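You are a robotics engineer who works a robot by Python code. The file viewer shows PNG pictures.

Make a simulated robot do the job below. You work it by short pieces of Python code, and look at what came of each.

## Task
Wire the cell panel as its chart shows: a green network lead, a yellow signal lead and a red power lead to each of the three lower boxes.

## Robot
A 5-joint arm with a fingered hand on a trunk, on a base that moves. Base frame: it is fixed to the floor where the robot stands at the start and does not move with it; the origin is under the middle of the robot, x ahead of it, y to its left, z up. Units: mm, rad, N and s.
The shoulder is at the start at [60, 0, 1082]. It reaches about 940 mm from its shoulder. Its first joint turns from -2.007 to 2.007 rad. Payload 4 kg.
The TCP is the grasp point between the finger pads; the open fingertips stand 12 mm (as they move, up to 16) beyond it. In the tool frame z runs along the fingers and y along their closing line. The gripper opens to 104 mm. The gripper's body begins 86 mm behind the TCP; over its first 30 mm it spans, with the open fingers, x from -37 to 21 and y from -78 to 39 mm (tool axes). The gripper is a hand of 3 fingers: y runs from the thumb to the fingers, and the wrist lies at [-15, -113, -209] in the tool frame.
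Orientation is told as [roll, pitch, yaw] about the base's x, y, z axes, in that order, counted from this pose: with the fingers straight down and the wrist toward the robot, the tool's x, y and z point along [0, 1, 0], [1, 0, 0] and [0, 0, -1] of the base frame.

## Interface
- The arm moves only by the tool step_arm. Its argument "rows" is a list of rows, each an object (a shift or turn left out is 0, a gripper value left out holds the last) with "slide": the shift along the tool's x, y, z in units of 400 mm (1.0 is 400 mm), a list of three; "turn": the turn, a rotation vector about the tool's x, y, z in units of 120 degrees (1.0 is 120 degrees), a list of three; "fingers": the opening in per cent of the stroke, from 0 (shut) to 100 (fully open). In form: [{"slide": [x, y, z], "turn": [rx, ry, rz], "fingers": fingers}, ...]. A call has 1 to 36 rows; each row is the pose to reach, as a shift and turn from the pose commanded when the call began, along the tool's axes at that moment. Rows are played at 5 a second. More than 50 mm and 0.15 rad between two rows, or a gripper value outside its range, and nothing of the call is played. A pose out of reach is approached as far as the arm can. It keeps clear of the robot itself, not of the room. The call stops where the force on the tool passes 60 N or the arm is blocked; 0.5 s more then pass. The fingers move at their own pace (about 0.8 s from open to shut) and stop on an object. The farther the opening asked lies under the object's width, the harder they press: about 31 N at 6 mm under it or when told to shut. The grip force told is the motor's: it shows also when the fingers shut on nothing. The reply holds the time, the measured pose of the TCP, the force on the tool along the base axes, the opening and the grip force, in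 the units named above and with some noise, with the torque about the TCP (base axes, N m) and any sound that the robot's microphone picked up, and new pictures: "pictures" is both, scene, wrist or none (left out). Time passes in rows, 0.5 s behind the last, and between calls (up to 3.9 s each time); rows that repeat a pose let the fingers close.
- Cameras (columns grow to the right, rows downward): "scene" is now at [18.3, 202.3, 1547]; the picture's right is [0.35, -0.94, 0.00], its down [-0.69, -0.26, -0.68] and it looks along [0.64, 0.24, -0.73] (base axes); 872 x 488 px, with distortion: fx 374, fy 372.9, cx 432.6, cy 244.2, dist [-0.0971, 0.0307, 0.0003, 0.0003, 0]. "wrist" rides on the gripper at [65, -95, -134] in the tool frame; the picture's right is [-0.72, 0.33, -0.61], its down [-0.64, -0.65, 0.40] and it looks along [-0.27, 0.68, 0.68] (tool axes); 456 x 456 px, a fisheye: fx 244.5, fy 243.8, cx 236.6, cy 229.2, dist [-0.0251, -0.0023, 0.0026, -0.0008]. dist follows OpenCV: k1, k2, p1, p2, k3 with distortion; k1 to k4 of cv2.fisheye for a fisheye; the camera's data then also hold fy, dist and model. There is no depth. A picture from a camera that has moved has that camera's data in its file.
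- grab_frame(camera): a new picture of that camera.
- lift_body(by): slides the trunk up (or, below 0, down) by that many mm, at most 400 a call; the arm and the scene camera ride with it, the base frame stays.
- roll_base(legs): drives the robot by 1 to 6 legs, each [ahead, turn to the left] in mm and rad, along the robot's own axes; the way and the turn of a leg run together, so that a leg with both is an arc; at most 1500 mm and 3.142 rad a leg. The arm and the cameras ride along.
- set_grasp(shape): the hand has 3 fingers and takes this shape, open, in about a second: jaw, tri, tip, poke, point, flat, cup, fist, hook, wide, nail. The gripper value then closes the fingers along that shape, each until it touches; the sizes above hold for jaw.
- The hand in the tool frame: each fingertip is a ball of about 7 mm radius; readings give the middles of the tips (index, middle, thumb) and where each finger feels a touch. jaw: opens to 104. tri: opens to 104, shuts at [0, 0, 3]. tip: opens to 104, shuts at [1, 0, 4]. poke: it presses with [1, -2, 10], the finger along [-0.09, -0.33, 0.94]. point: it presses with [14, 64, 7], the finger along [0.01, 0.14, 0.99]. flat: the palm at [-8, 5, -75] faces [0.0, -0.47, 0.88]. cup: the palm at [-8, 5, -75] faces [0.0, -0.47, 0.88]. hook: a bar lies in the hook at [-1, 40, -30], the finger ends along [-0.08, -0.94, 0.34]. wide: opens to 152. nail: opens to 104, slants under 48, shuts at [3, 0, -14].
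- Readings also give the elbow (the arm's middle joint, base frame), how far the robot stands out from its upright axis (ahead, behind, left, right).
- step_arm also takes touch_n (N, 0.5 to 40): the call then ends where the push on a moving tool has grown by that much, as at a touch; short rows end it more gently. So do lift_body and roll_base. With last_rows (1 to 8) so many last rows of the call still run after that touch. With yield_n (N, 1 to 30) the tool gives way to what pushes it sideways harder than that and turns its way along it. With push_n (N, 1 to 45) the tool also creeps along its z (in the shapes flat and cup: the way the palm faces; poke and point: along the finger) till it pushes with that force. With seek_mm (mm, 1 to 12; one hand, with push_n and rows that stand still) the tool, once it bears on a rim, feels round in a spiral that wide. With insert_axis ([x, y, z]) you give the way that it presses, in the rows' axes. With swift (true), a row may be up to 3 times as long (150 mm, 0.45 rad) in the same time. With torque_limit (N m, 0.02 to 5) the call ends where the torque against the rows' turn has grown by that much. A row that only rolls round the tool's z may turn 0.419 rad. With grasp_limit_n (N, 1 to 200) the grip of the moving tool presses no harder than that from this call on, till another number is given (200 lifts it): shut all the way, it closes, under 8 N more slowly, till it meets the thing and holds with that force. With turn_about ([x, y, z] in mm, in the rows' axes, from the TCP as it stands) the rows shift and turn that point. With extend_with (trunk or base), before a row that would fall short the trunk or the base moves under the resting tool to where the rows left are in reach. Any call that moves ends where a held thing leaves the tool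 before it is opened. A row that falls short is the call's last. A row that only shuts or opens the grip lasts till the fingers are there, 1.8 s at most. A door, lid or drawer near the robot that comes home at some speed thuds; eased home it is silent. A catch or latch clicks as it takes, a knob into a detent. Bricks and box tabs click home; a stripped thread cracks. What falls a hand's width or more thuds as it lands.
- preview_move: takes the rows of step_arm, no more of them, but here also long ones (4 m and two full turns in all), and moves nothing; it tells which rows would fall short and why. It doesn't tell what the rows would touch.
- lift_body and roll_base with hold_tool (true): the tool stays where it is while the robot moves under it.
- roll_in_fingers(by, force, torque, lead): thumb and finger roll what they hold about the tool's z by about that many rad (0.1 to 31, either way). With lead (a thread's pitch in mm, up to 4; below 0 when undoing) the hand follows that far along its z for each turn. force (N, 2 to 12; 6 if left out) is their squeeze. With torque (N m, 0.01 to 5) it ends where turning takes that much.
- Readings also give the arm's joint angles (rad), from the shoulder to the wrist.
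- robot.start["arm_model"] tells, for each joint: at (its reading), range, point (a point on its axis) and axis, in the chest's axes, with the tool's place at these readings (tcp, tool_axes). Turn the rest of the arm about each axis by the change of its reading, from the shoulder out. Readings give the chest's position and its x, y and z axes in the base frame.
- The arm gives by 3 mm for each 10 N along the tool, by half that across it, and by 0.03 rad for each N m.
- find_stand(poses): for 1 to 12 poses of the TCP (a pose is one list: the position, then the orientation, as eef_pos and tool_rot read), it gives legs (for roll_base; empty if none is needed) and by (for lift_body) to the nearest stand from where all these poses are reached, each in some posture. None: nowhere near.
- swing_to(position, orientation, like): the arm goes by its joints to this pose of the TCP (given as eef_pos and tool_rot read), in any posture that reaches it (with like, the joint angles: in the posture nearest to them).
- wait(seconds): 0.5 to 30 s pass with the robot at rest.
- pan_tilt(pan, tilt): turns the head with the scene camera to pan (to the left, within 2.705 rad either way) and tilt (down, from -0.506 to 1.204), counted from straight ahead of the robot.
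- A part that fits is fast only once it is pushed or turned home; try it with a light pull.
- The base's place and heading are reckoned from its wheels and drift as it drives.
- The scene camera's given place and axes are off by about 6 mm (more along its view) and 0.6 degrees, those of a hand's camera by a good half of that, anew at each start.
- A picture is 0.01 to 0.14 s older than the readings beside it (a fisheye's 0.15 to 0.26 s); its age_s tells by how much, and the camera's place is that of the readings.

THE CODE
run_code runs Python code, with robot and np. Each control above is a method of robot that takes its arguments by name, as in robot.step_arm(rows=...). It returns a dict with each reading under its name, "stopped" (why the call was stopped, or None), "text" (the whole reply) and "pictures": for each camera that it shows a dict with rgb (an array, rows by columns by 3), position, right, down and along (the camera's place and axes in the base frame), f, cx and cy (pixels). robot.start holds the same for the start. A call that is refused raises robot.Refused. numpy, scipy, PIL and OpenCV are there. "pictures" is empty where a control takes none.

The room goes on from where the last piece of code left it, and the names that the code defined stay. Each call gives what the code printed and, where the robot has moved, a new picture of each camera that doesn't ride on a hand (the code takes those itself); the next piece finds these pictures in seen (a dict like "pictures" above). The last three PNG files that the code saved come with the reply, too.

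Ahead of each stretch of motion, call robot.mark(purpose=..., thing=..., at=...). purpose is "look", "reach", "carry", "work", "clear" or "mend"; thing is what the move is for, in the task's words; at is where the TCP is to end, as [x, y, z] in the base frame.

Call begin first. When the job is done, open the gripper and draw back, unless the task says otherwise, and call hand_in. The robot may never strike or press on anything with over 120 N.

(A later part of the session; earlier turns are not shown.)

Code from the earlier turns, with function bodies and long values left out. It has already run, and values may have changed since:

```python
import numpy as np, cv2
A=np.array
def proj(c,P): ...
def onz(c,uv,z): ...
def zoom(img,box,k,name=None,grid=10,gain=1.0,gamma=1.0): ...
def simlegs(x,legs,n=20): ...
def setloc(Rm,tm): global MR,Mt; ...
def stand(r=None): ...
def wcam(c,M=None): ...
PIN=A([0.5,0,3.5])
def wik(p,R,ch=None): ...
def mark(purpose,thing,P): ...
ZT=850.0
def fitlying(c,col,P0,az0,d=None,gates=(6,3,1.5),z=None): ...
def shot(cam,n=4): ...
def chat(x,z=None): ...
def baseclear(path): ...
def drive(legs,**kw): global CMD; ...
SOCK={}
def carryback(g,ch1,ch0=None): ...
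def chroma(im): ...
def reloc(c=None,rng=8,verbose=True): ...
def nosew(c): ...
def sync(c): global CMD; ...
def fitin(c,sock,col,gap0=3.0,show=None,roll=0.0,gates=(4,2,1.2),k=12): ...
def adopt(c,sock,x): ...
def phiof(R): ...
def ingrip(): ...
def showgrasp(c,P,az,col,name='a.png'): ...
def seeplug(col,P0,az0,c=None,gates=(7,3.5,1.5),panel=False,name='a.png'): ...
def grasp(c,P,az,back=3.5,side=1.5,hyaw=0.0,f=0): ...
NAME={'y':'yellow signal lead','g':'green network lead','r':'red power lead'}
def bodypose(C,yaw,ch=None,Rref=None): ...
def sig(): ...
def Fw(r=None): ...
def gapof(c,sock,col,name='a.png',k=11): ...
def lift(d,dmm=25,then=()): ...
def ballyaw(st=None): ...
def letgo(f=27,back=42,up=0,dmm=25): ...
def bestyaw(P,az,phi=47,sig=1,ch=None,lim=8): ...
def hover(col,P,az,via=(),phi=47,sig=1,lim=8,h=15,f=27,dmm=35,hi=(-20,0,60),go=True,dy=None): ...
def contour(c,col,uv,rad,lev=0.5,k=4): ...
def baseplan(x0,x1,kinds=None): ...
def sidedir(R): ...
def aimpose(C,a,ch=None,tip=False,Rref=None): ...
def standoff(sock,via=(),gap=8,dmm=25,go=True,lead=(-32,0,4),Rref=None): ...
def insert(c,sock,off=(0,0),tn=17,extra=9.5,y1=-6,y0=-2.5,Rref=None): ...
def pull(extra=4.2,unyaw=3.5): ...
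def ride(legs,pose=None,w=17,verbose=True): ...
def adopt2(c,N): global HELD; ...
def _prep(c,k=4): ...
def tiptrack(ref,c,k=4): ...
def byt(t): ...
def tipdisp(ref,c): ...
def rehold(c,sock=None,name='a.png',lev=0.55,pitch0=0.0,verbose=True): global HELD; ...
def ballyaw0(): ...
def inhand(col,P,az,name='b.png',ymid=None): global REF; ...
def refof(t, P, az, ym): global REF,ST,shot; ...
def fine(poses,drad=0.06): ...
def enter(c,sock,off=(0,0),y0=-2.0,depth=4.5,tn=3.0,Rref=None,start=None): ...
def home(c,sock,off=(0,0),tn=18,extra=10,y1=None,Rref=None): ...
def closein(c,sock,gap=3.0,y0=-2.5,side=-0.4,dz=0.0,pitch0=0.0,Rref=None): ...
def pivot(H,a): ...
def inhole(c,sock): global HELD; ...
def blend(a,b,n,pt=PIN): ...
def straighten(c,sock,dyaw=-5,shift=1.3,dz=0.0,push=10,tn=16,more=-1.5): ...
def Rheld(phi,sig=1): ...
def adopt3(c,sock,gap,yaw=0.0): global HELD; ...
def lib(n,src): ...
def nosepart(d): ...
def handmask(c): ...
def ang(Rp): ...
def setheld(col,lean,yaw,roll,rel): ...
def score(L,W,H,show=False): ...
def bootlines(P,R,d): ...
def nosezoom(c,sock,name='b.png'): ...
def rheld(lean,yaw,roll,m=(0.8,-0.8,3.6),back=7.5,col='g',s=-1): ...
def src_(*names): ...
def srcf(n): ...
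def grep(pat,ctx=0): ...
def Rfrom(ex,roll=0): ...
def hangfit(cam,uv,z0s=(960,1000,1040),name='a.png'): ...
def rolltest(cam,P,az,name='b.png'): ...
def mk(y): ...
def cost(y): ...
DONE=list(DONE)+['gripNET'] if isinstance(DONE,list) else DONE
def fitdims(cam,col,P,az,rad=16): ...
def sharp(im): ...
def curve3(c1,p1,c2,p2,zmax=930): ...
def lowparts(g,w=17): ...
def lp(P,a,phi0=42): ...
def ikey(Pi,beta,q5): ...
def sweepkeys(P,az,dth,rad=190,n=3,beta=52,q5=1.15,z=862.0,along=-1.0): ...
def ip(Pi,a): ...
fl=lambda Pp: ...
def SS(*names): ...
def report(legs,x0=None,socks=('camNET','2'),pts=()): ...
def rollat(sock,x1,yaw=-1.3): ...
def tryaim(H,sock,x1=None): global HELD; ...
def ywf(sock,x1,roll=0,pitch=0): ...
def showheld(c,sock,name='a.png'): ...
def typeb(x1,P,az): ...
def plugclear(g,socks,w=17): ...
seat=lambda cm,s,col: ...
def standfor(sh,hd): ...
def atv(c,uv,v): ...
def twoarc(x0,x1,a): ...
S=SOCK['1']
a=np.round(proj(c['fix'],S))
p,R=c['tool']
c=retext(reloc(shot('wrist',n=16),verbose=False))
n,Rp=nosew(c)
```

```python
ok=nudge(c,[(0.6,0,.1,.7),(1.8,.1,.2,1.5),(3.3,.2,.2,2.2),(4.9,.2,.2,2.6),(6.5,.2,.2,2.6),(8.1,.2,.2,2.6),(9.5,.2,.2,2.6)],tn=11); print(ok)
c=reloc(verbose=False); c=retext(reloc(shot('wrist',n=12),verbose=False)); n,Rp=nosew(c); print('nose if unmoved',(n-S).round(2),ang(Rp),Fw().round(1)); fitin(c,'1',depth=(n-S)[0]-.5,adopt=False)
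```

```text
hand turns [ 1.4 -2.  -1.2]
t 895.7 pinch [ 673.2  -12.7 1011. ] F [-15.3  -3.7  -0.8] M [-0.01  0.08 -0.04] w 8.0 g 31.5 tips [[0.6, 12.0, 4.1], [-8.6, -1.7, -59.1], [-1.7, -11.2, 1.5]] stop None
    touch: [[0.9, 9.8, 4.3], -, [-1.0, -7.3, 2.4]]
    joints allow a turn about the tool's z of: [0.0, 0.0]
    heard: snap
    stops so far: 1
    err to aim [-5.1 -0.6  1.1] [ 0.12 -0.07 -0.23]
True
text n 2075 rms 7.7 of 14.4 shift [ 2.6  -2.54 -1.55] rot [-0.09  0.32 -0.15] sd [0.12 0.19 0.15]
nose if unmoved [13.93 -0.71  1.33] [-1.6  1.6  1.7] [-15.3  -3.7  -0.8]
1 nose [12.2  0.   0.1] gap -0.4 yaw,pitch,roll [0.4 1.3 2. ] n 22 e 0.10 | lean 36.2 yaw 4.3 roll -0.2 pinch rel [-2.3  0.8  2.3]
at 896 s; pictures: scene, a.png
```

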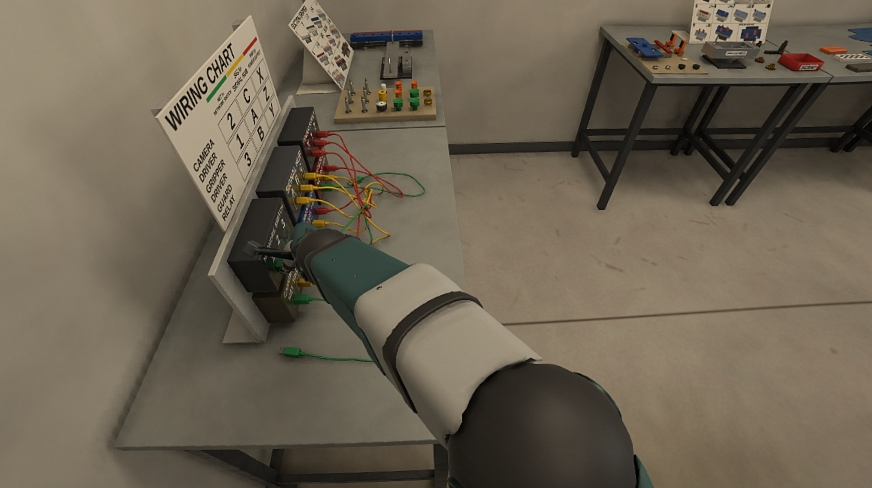

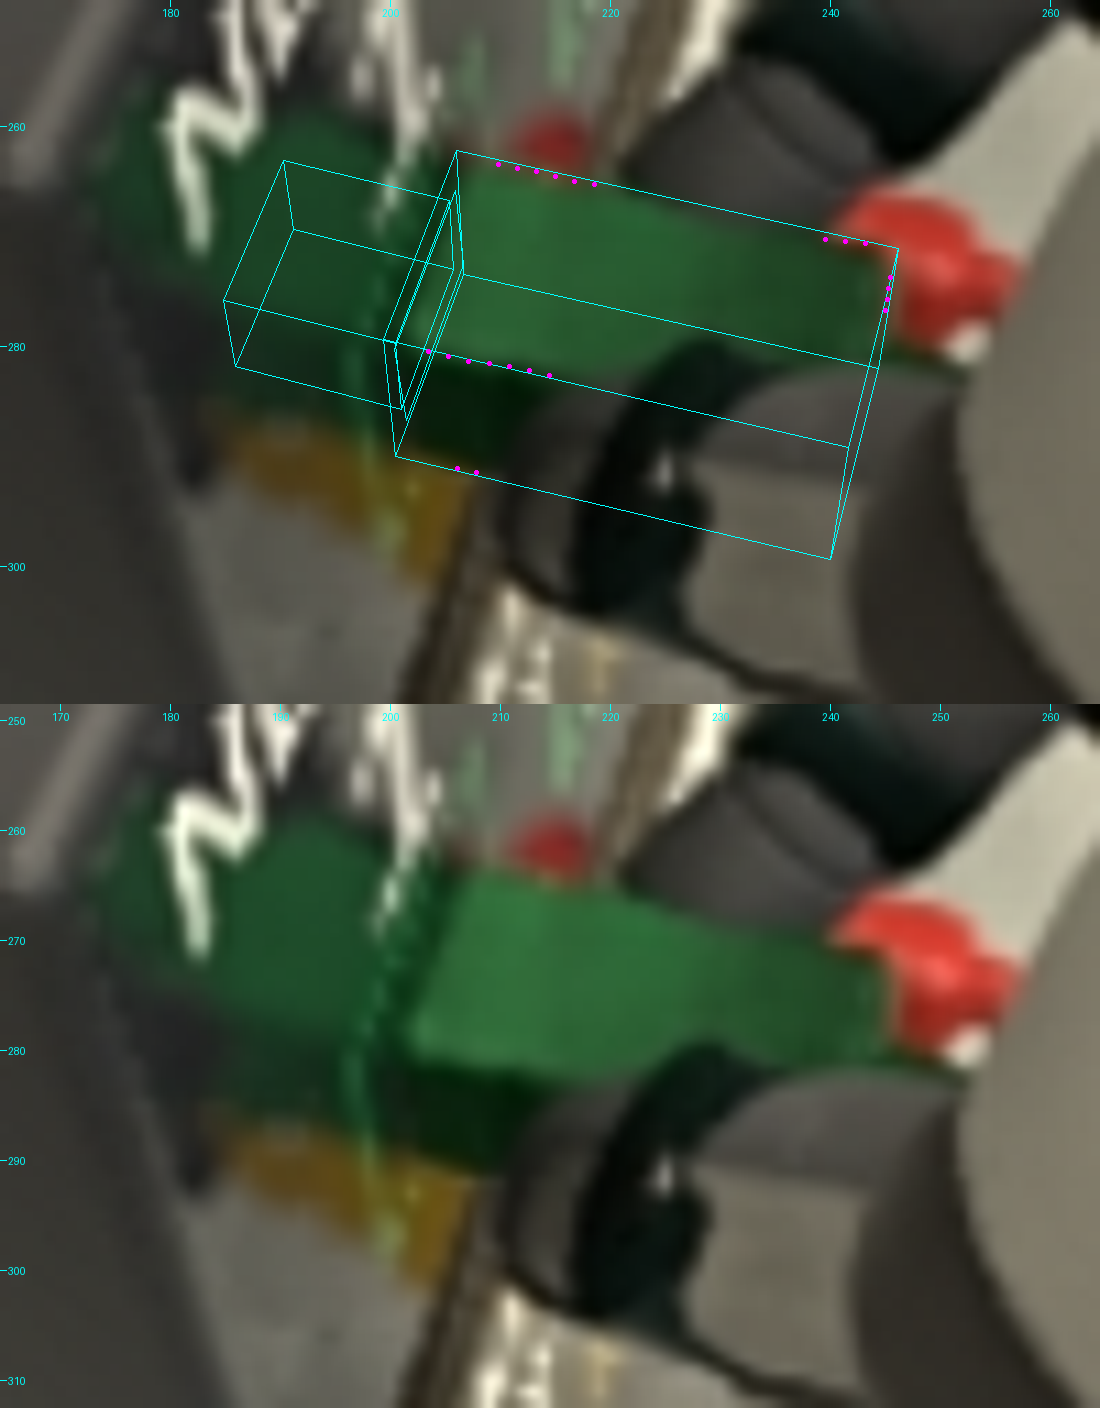

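```python
sync(c); tug(unroll=2.5,want=4.5)
c=reloc(verbose=False); c=retext(reloc(shot('wrist',n=12),verbose=False)); fitin(c,'1',depth=11.5,adopt=False)
cs=shot('scene',n=16); cf=scenefix(cs); CS_1=cf
P=onz(cf,(291,351),ZT+8); print(fitlying(cf,'g',P,np.radians(-12),gates=(3,2,1))[:2])
zoom(cf,(280,110,440,260),12,'b.png',10,gain=1.7)
```

```text
t 897.6 pinch [ 672.3  -11.  1007.8] F [ 5.5 -1.4 -2.3] M [-0.08 -0.01  0.05] w 8.1 g 30.8 tips [[0.6, 12.0, 4.1], [-8.6, -1.7, -59.1], [2.1, -12.0, 3.2]] stop None
    touch: [[0.8, 9.1, 4.1], -, [1.6, -7.6, 3.0]]
    joints allow a turn about the tool's z of: [0.0, 0.0]
    stops so far: 1
    err to aim [ 8.   2.3 -1.8] [-0.23 -0.55  0.15]
pull [ 5.5 -1.4 -2.3]
text n 2390 rms 7.5 of 15.0 shift [ 1.17 -1.29  0.94] rot [-0.01  0.2   0.06] sd [0.11 0.13 0.14]
1 nose [11.7 -0.2  0.3] gap 0.1 yaw,pitch,roll [-1.3  3.2  2.8] n 21 e 0.06 | lean 36.2 yaw 4.3 roll -0.2 pinch rel [-2.3  0.8  2.3]
(array([685.695,  88.067, 857.2  ]), np.float64(-0.2362481637626168))
at 898 s; pictures: scene, a.png, b.png
```

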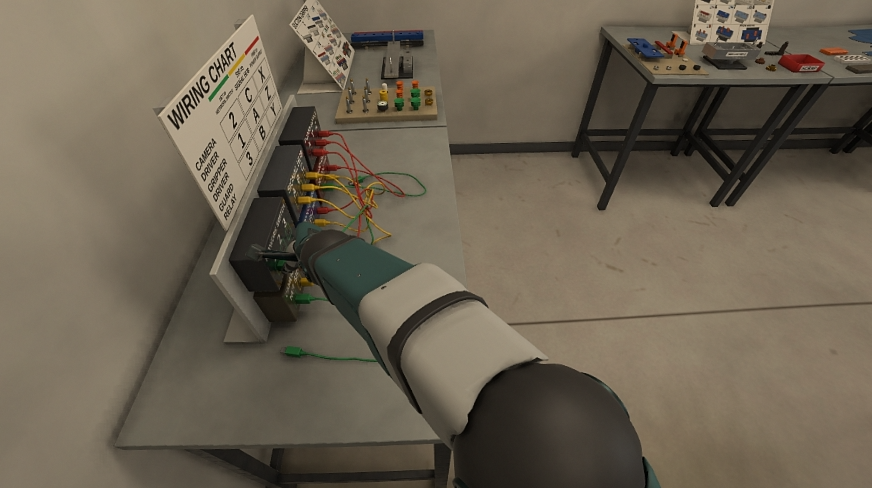

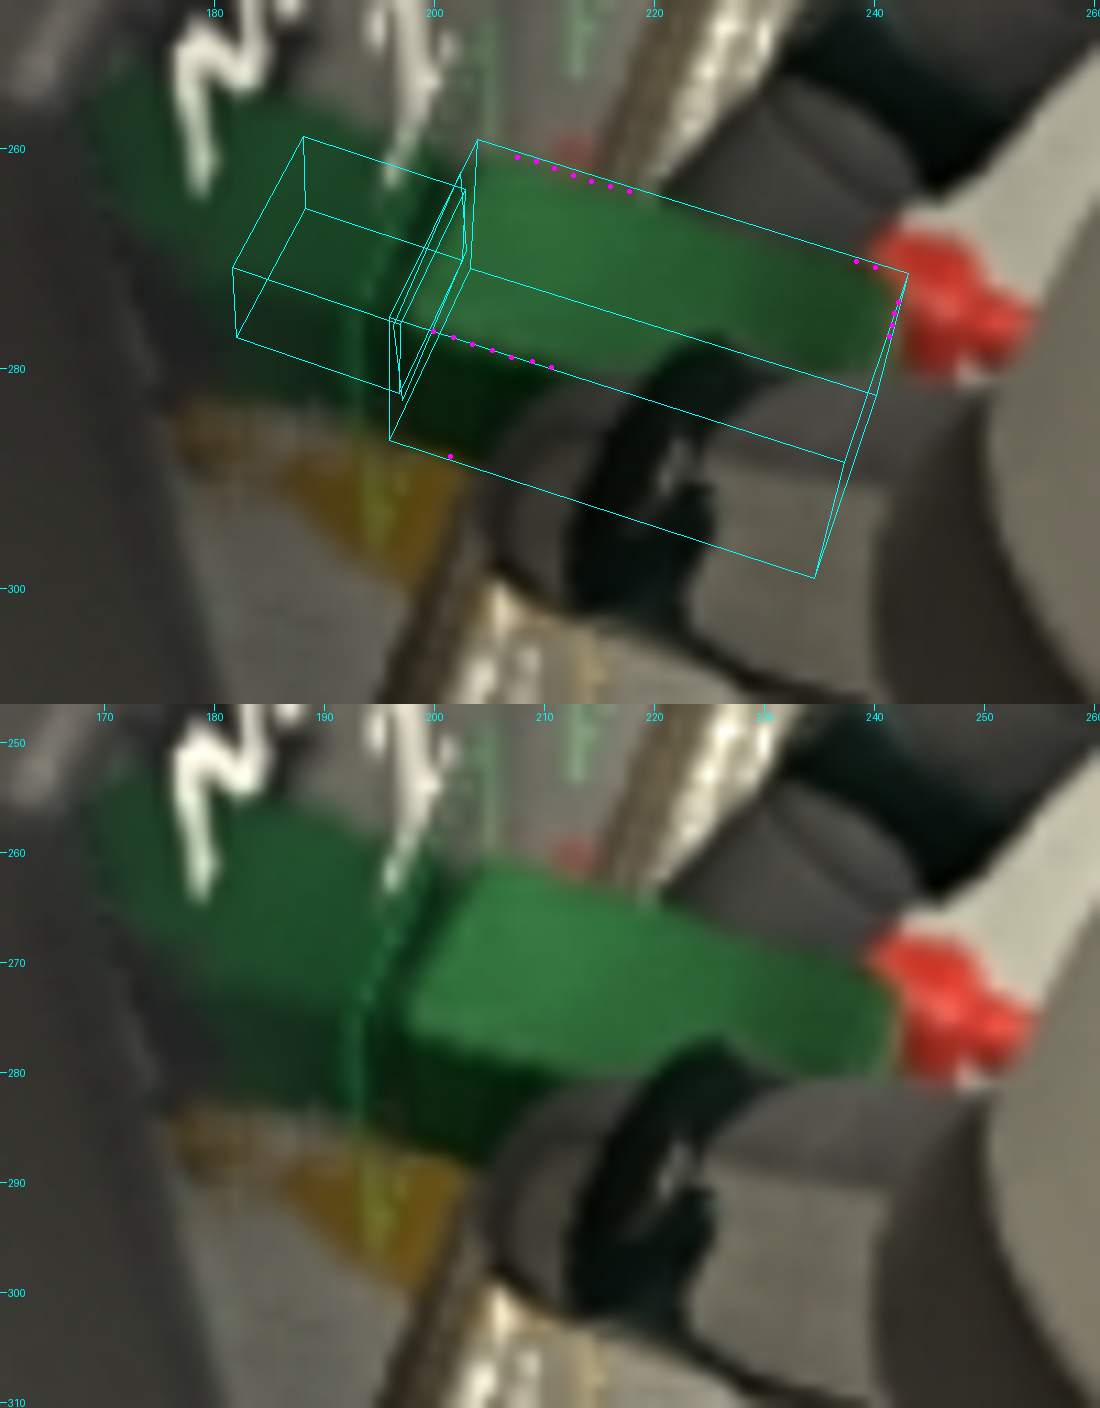

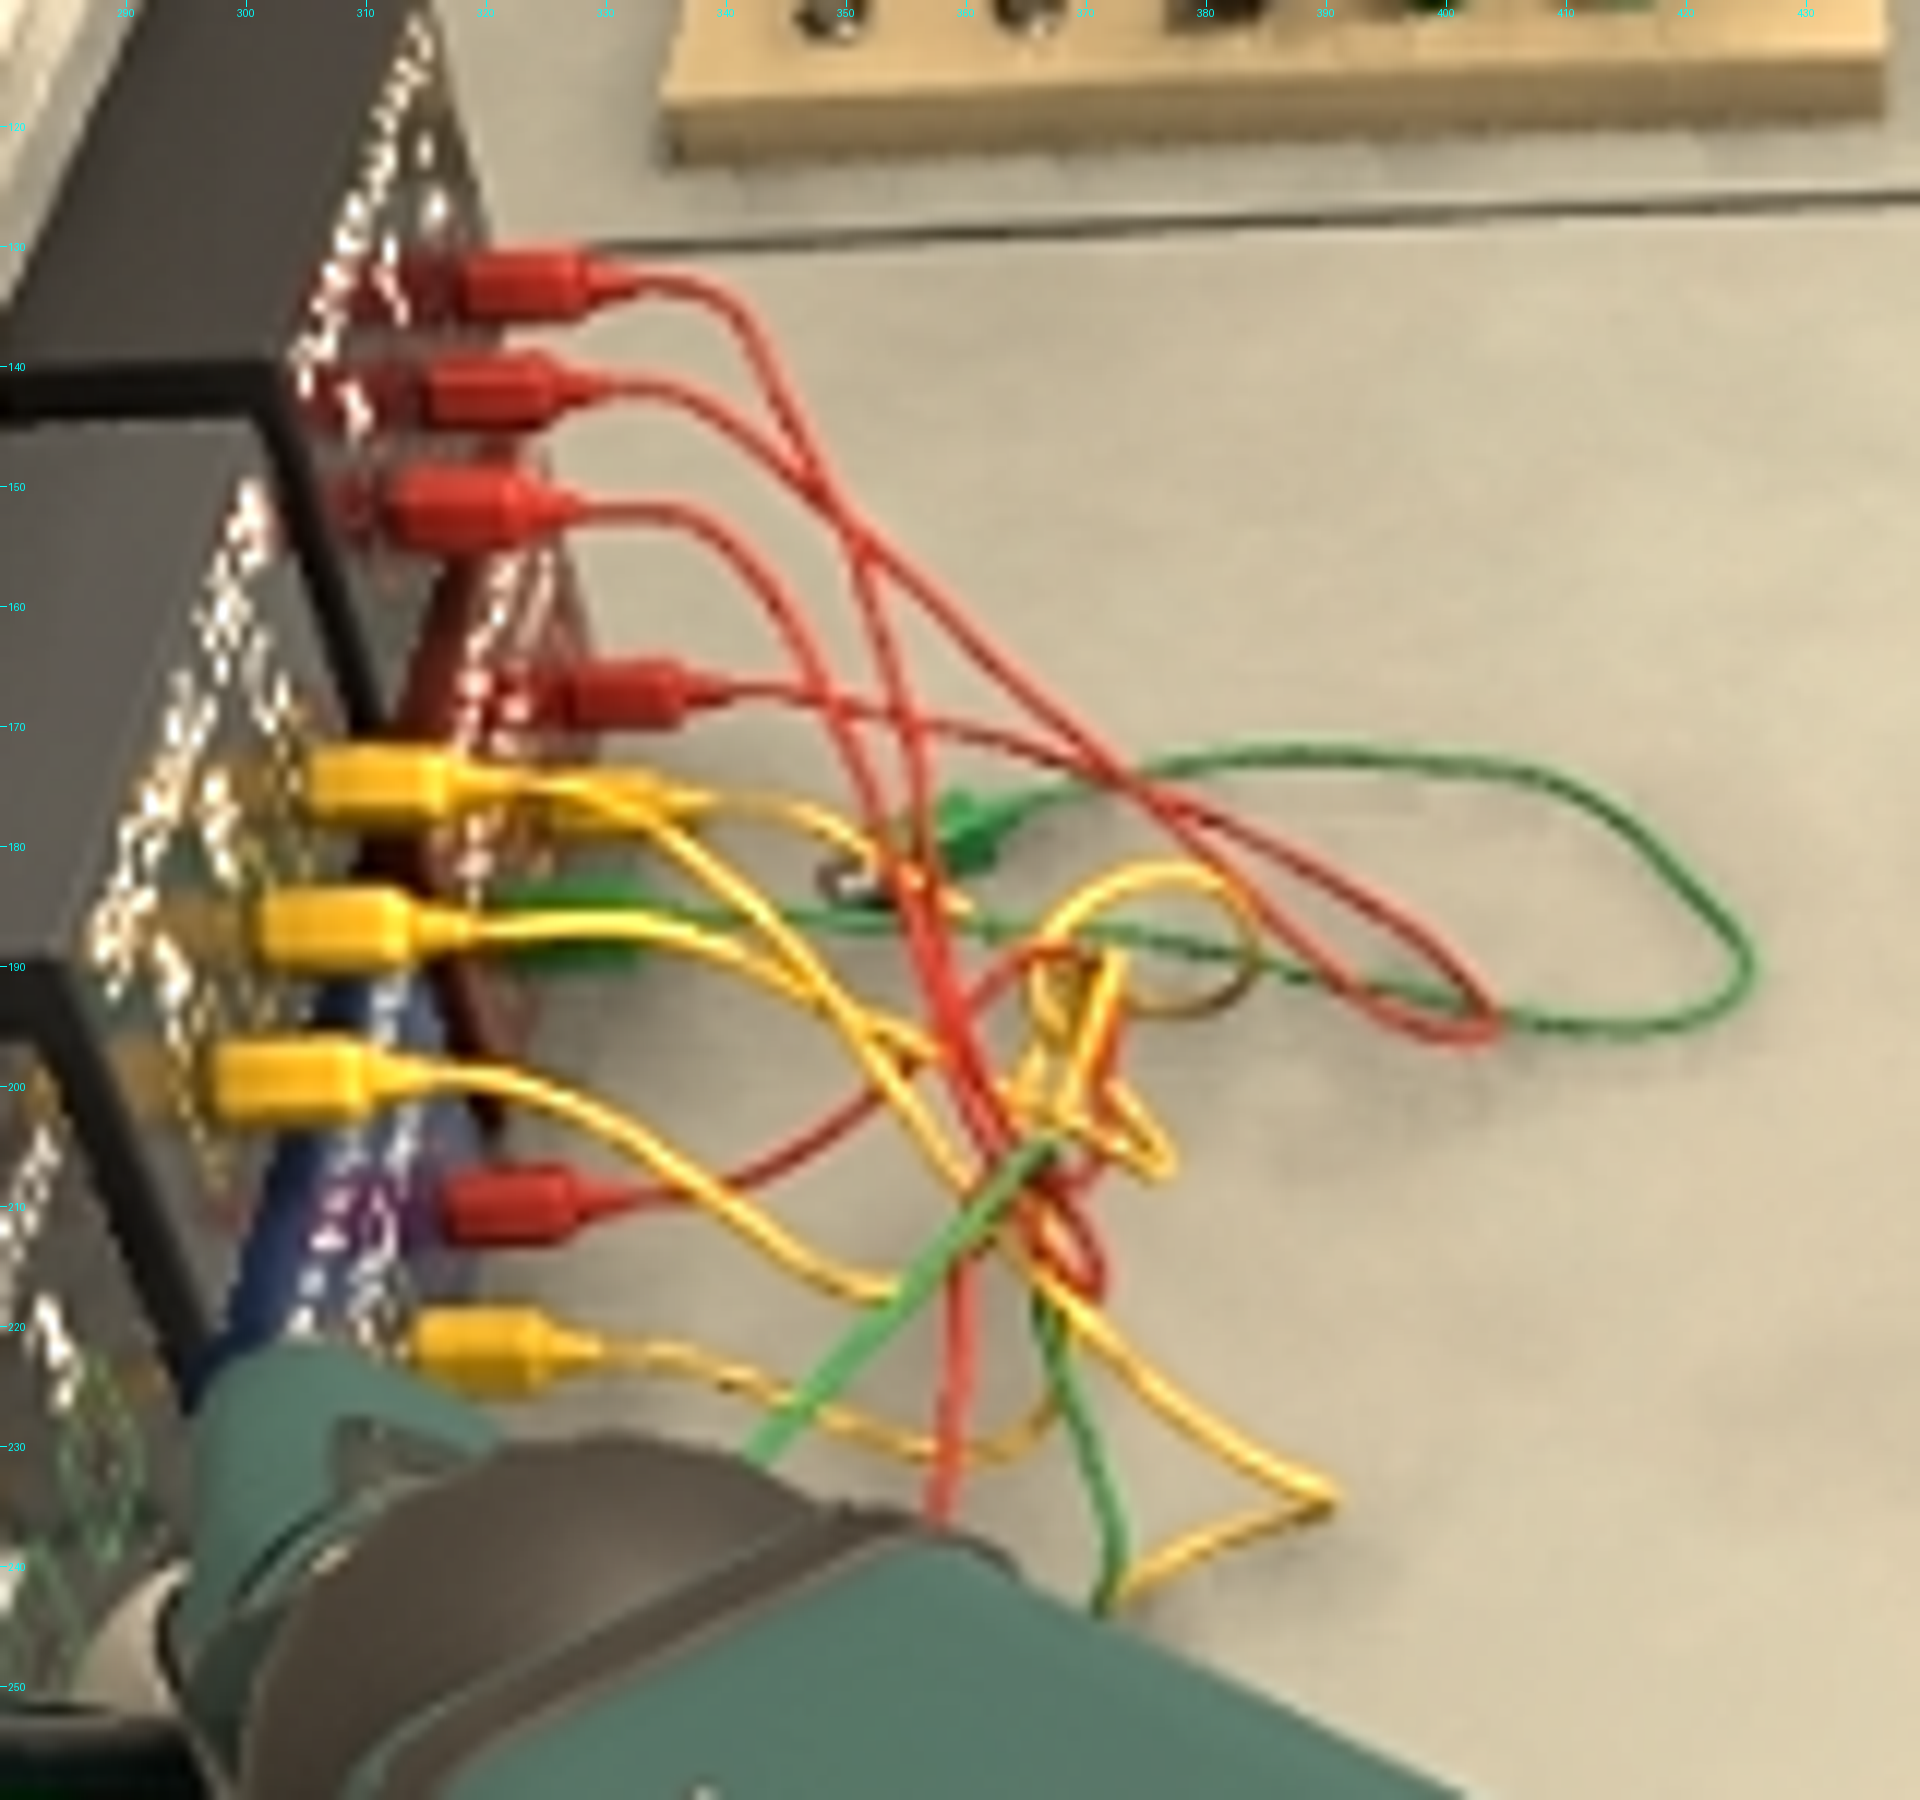

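```python
DONE.append('1'); G3P=A([685.7,88,859.7]); G3AZ=-13.5; x0=stand()
for L,t in ((-130,0),(-130,-.1),(-140,-.15),(-150,-.2),(-150,-.22),(-165,-.22)):
    x1=simlegs(x0,[[L,t]])[-1]; ch=chat(x1); g=flatpose(G3P+[-12,12,62],44,-15,1,ch); g0=carryback(g[:2],ch,chat(x0))
    print(L,t,x1.round(2),'az',round(levelaz(G3P,-15,44,1,ch),1),'start',key5(g0).round(2),'rr %.2f'%wik(*g0)[2],baseclear([x1]))
```

```text
-130 0 [379.84 692.99  -2.54] az -14.2 start [566.48  26.49 921.7   35.06   1.01] rr 0.66 {'legL': 136, 'barL': 140, 'edge': 431}
-130 -0.1 [383.33 687.51  -2.64] az -14.2 start [620.19  63.89 921.7   35.06   1.01] rr 0.66 {'legL': 131, 'barL': 135, 'edge': 426}
-140 -0.15 [393.58 689.7   -2.69] az -15.1 start [637.71  78.26 921.7   35.06   1.01] rr 0.66 {'legL': 133, 'barL': 137, 'edge': 428}
-150 -0.2 [403.96 691.4   -2.74] az -15.9 start [654.47  93.45 921.7   35.06   1.01] rr 0.66 {'legL': 134, 'barL': 138, 'edge': 429}
-150 -0.22 [404.63 690.06  -2.76] az -15.9 start [663.97 102.36 921.7   35.06   1.01] rr 0.66 {'legL': 133, 'barL': 137, 'edge': 428}
-165 -0.22 [417.83 697.12  -2.76] az -17.2 start [652.63  92.59 921.7   35.06   1.01] rr 0.66 {'legL': 140, 'barL': 144, 'edge': 435}
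at 898 s; pictures: none, as the robot has not moved
```

```python
LEG=[[-150,-.2]]; x1=simlegs(x0,LEG)[-1]; ch=chat(x1); g=flatpose(G3P+[-14,10,55],44,-15,1,ch); g0=carryback(g[:2],ch,chat(x0))
keys=[(622,42,1028,38,.95),tuple(key5(g0))]; sync(c); pa=letoff(keys,go=False)
print([plugclear(q,['1','camNET'],w=27) for q in pa]); ride(LEG,pa[-1],w=27)
r=letoff(keys)
mark('reach',NAME['g'],G3P); r=drive(LEG)
c=shot('wrist',n=6); zoom(c,(0,0,456,456),3,'b.png',50,gain=1.4); cs=shot('scene',n=8)
```

```text
clear {'table': (57.7, 6, 1), 'boxes': (32.5, 0, 1)} qmargin 0.33 reach 0.815
8 rows
[{'1': (5.2, 0), 'camNET': (109.6, 0)}, {'1': (26.8, 0), 'camNET': (136.4, 0)}, {'1': (29.7, 0), 'camNET': (136.5, 0)}, {'1': (41.6, 0), 'camNET': (126.5, 0)}, {'1': (51.6, 2), 'camNET': (106.6, 0)}, {'1': (64.2, 4), 'camNET': (87.7, 0)}, {'1': (73.2, 4), 'camNET': (75.9, 2)}, {'1': (79.2, 4), 'camNET': (70.0, 2)}]
ride {'table': 57.7, 'boxes': 49.1, 'plate': 73.0} tool ends [669.  99. 917.] stand [404. 691.] -157.0 {'legL': 77, 'barL': 87, 'edge': 361}
clear {'table': (57.7, 6, 1), 'boxes': (32.5, 0, 1)} qmargin 0.33 reach 0.815
8 rows
t 901.0 pinch [652.7  91.9 915.2] F [ 0.8 -0.1 -0.3] M [ 0.02 -0.03  0.  ] w 31.4 g 0.0 tips [[0.4, 22.0, 4.7], [-8.7, -2.8, -47.4], [1.0, -22.2, 2.6]] stop None
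    joints allow a turn about the tool's z of: [0.0, 0.0]
    stops so far: 1
    err to aim [-0.2  0.8  0.5] [-0.05 -0.57 -0.42]
t 902.6 pinch [674.8 101.9 915.2] F [0.2 0.2 0.1] M [-0.02  0.01 -0.01] w 31.4 g 0.1 tips [[0.4, 22.0, 4.7], [-8.7, -2.8, -47.4], [1.0, -22.2, 2.6]] stop None
    stops so far: 1
stand [403.721 692.391  -2.733] wanted [403.73  691.588  -2.741]
at 903 s; pictures: scene, b.png
```

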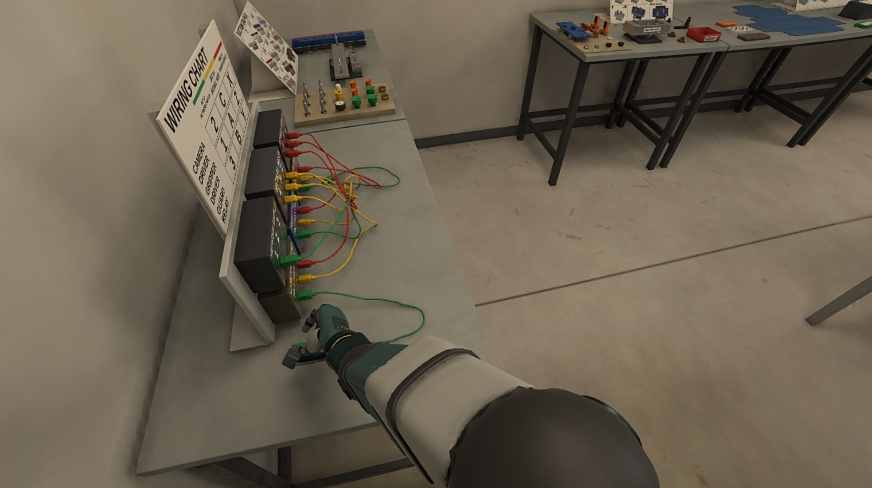

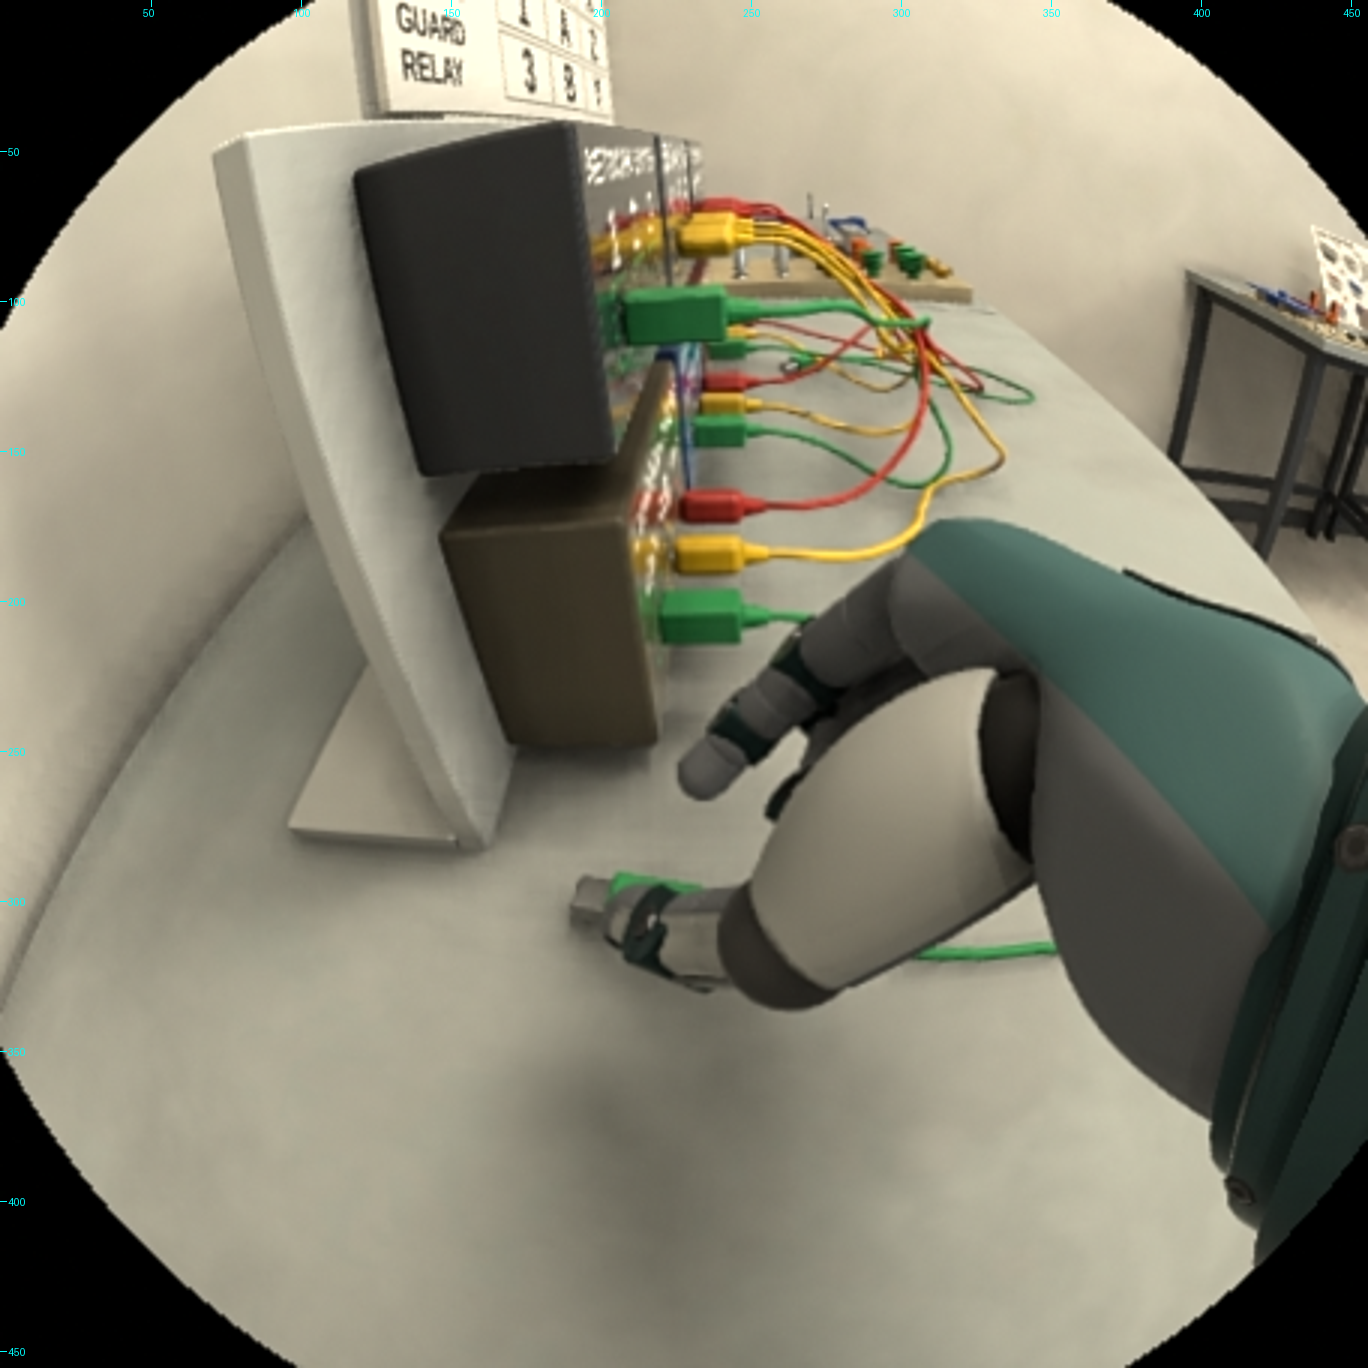

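```python
wc=wcam(c); N=G3P+dirn(G3AZ,0)*26.7; N[2]=ZT+11.2; print('nose top expected',proj(wc,N+[0,0,0]).round(1),'seen',(onz(wc,(191.5,297.5),ZT+11.2)-N).round(1))
print({k:(proj(wc,SOCK[k]+[-15,0,0])).round(1).tolist() for k in ('1','camNET','camSIG')})
c,P,az=comedown('g',G3P,G3AZ,panel=False,phi0=44,h=15,dyaw=-2.3)
c,P,az=seeplug('g',P,np.degrees(az),panel=False,spread=(0,-4,4),gates=(4,2.5,1.5))
```

```text
nose top expected [192.1 294.6] seen [0.1 3.3 0. ]
{'1': [222.3, 105.2], 'camNET': [231.9, 205.6], 'camSIG': [233.9, 185.1]}
clear {'table': (16.0, 3, 1), 'boxes': (35.2, 3, 2)} qmargin 0.33 reach 0.690
4 rows; lean 43.2
t 903.8 pinch [680.8  87.7 873.1] F [-0.2 -0.6 -0.1] M [-0.01  0.01  0.  ] w 31.4 g 0.1 tips [[0.4, 22.0, 4.7], [-8.7, -2.8, -47.4], [1.0, -22.2, 2.6]] stop None
    joints allow a turn about the tool's z of: [0.0, 0.0]
    stops so far: 1
    err to aim [-0.7 -1.3  0.1] [ 0.01  0.03 -0.  ]
plug [684.1  86.4 857.2] az -10.0 n 65 e 0.18 pinch rel [-2.8  0.2 15.3] phi 43.2 hand az -15.7
plug [684.   86.4 857.2] az -10.0 n 65 e 0.19 pinch rel [-2.7  0.2 15.3] phi 43.2 hand az -15.7
at 904 s; pictures: scene, a.png
```

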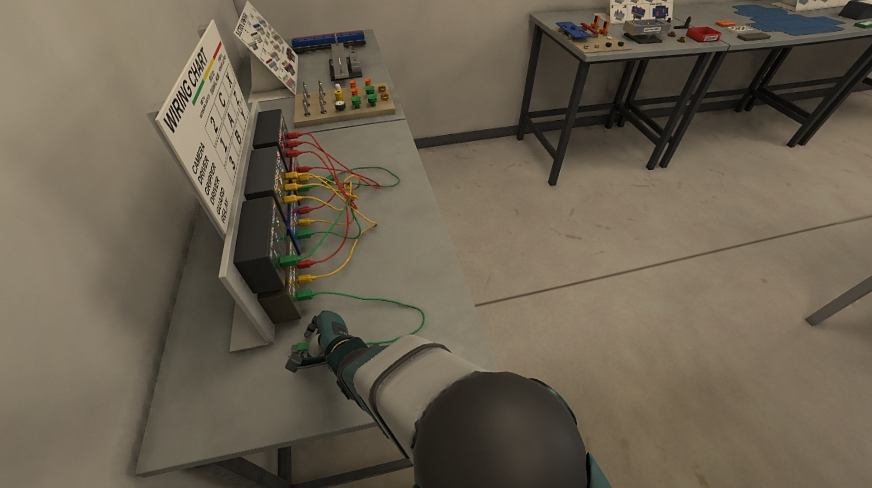

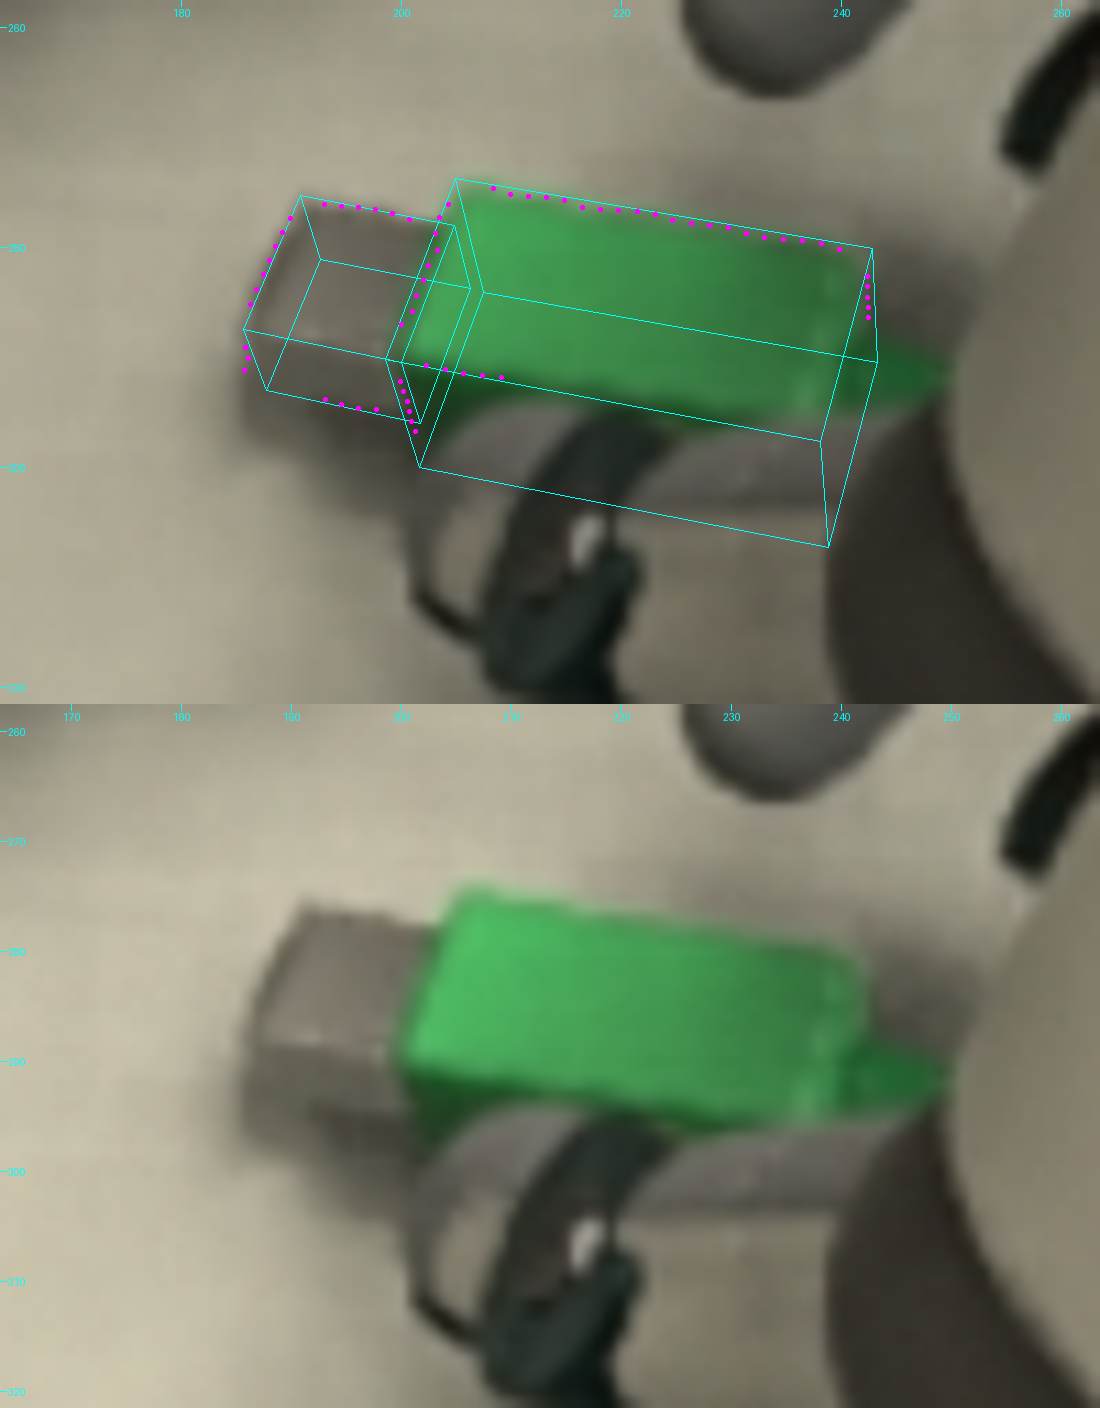

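```python
ok=descend(c,P,az,back=2.0,side=.2,hyaw=np.radians(1.5)); print(ok)
cs_=[wshot(False) for _ in range(3)]; dz=np.mean([(k['tool'][0]+k['tool'][1]@PIN)[2] for k in cs_])-859.7; print('dz',dz.round(1))
if ok and abs(dz)<3: setloc(MR.copy(),Mt+[0,0,-dz])
c,P2,az2=seeplug('g',P,np.degrees(az),panel=False,spread=(0,-3,3),gates=(3,2,1.5))
```

```text
lean -> 40.3
t 906.1 pinch [682.   88.5 857.6] F [ 1.1 -0.   0.7] M [ 0.03 -0.02 -0.01] w 31.4 g 0.1 tips [[0.4, 22.0, 4.7], [-8.7, -2.8, -47.4], [0.6, -21.7, 2.8]] stop stopped in row 9: the force on the tool changed by as much as was asked; the commanded pose now lies on the row's line, as far along as the tool got
    touch: [-, -, [-4.7, -23.3, 10.6]]
    joints allow a turn about the tool's z of: [0.0, 0.0]
    stops so far: 1
    stopped in row 9: the force on the tool changed by as much as was asked; the commanded pose now lies on the row's line, as far along as the tool got
    err to aim [-0.   1.6  4.7] [-0.06 -0.12  0.1 ]
True
dz -0.7
plug [685.   86.6 857.2] az -9.1 n 89 e 0.15 pinch rel [-2.1  2.4  2.5] phi 40.4 hand az -14.0
at 906 s; pictures: scene, a.png
```

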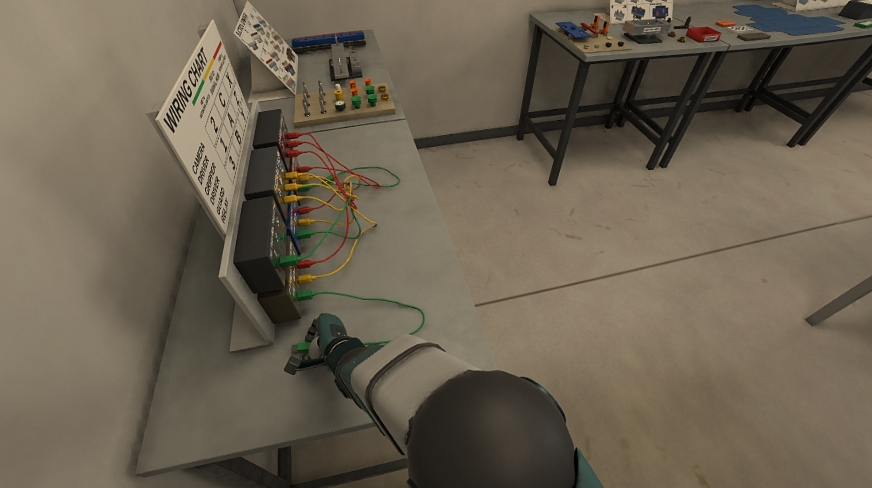

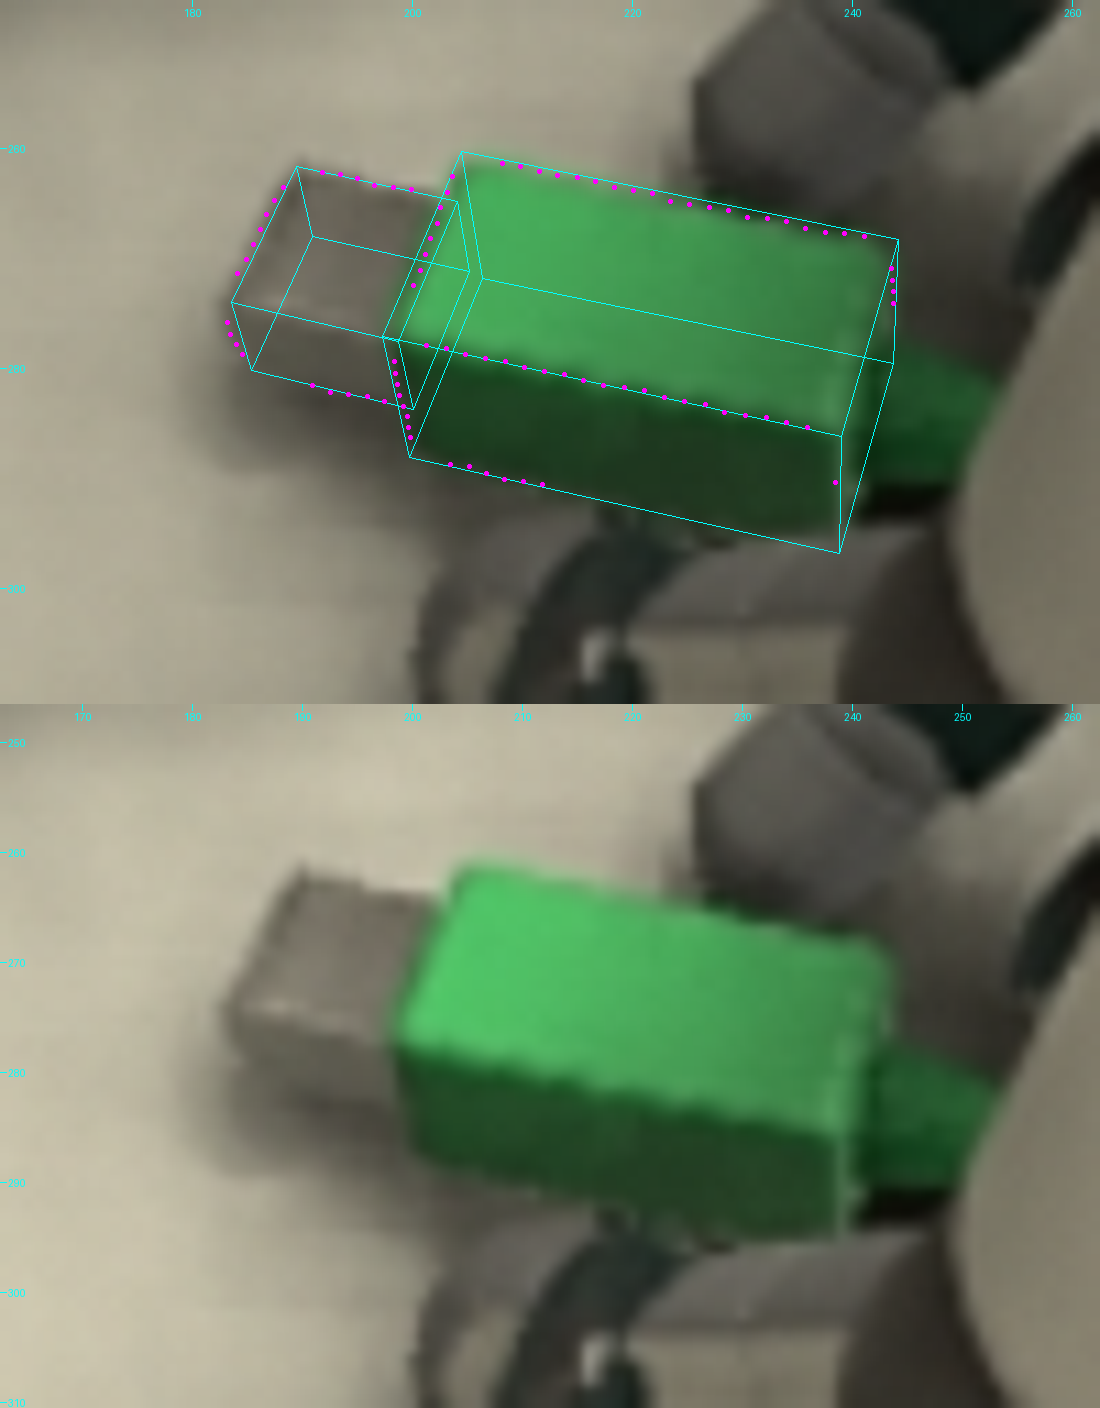

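```python
c=pinch2(c,P2,az2,'g',back=2.5,side=0.4,up=.6,panel=False,f=27); print(ST['grasp_force'],ST['grip_width'])
```

```text
t 907.9 pinch [681.4  86.9 860.3] F [-0.4 -0.3  1.6] M [-0.   -0.02 -0.01] w 10.8 g 2.9 tips [[0.5, 14.0, 4.2], [-8.4, -3.8, -52.1], [0.0, -12.9, 3.0]] stop None
    mean force: [-0.23, -0.03, 1.36]
    touch: [[0.0, 9.4, 4.4], -, [0.3, -8.5, 5.4]]
    joints allow a turn about the tool's z of: [0.0, 0.0]
    stops so far: 1
    err to aim [-1.2 -0.5 -0.1] [-0.18 -0.28 -0.14]
t 908.6 pinch [681.6  87.1 859.9] F [0.2 0.5 1.2] M [ 0.04 -0.03 -0.03] w 11.6 g 14.3 tips [[2.2, 13.3, 3.6], [-8.6, -2.9, -54.9], [1.6, -12.4, 2.8]] stop None
    mean force: [-0.56, 0.43, 1.47]
    touch: [[1.2, 8.8, 3.8], -, [0.7, -7.8, 4.3]]
    joints allow a turn about the tool's z of: [0.0, 0.0]
    stops so far: 1
    err to aim [-0.9 -0.3 -0.5] [-0.18 -0.28 -0.08]
lean 40.3 yaw 5.1 roll -0.1 pinch rel [-3.2  2.5  3.1] 58 0.14 dz -1.2
14.3 11.6
at 909 s; pictures: scene, a.png
```

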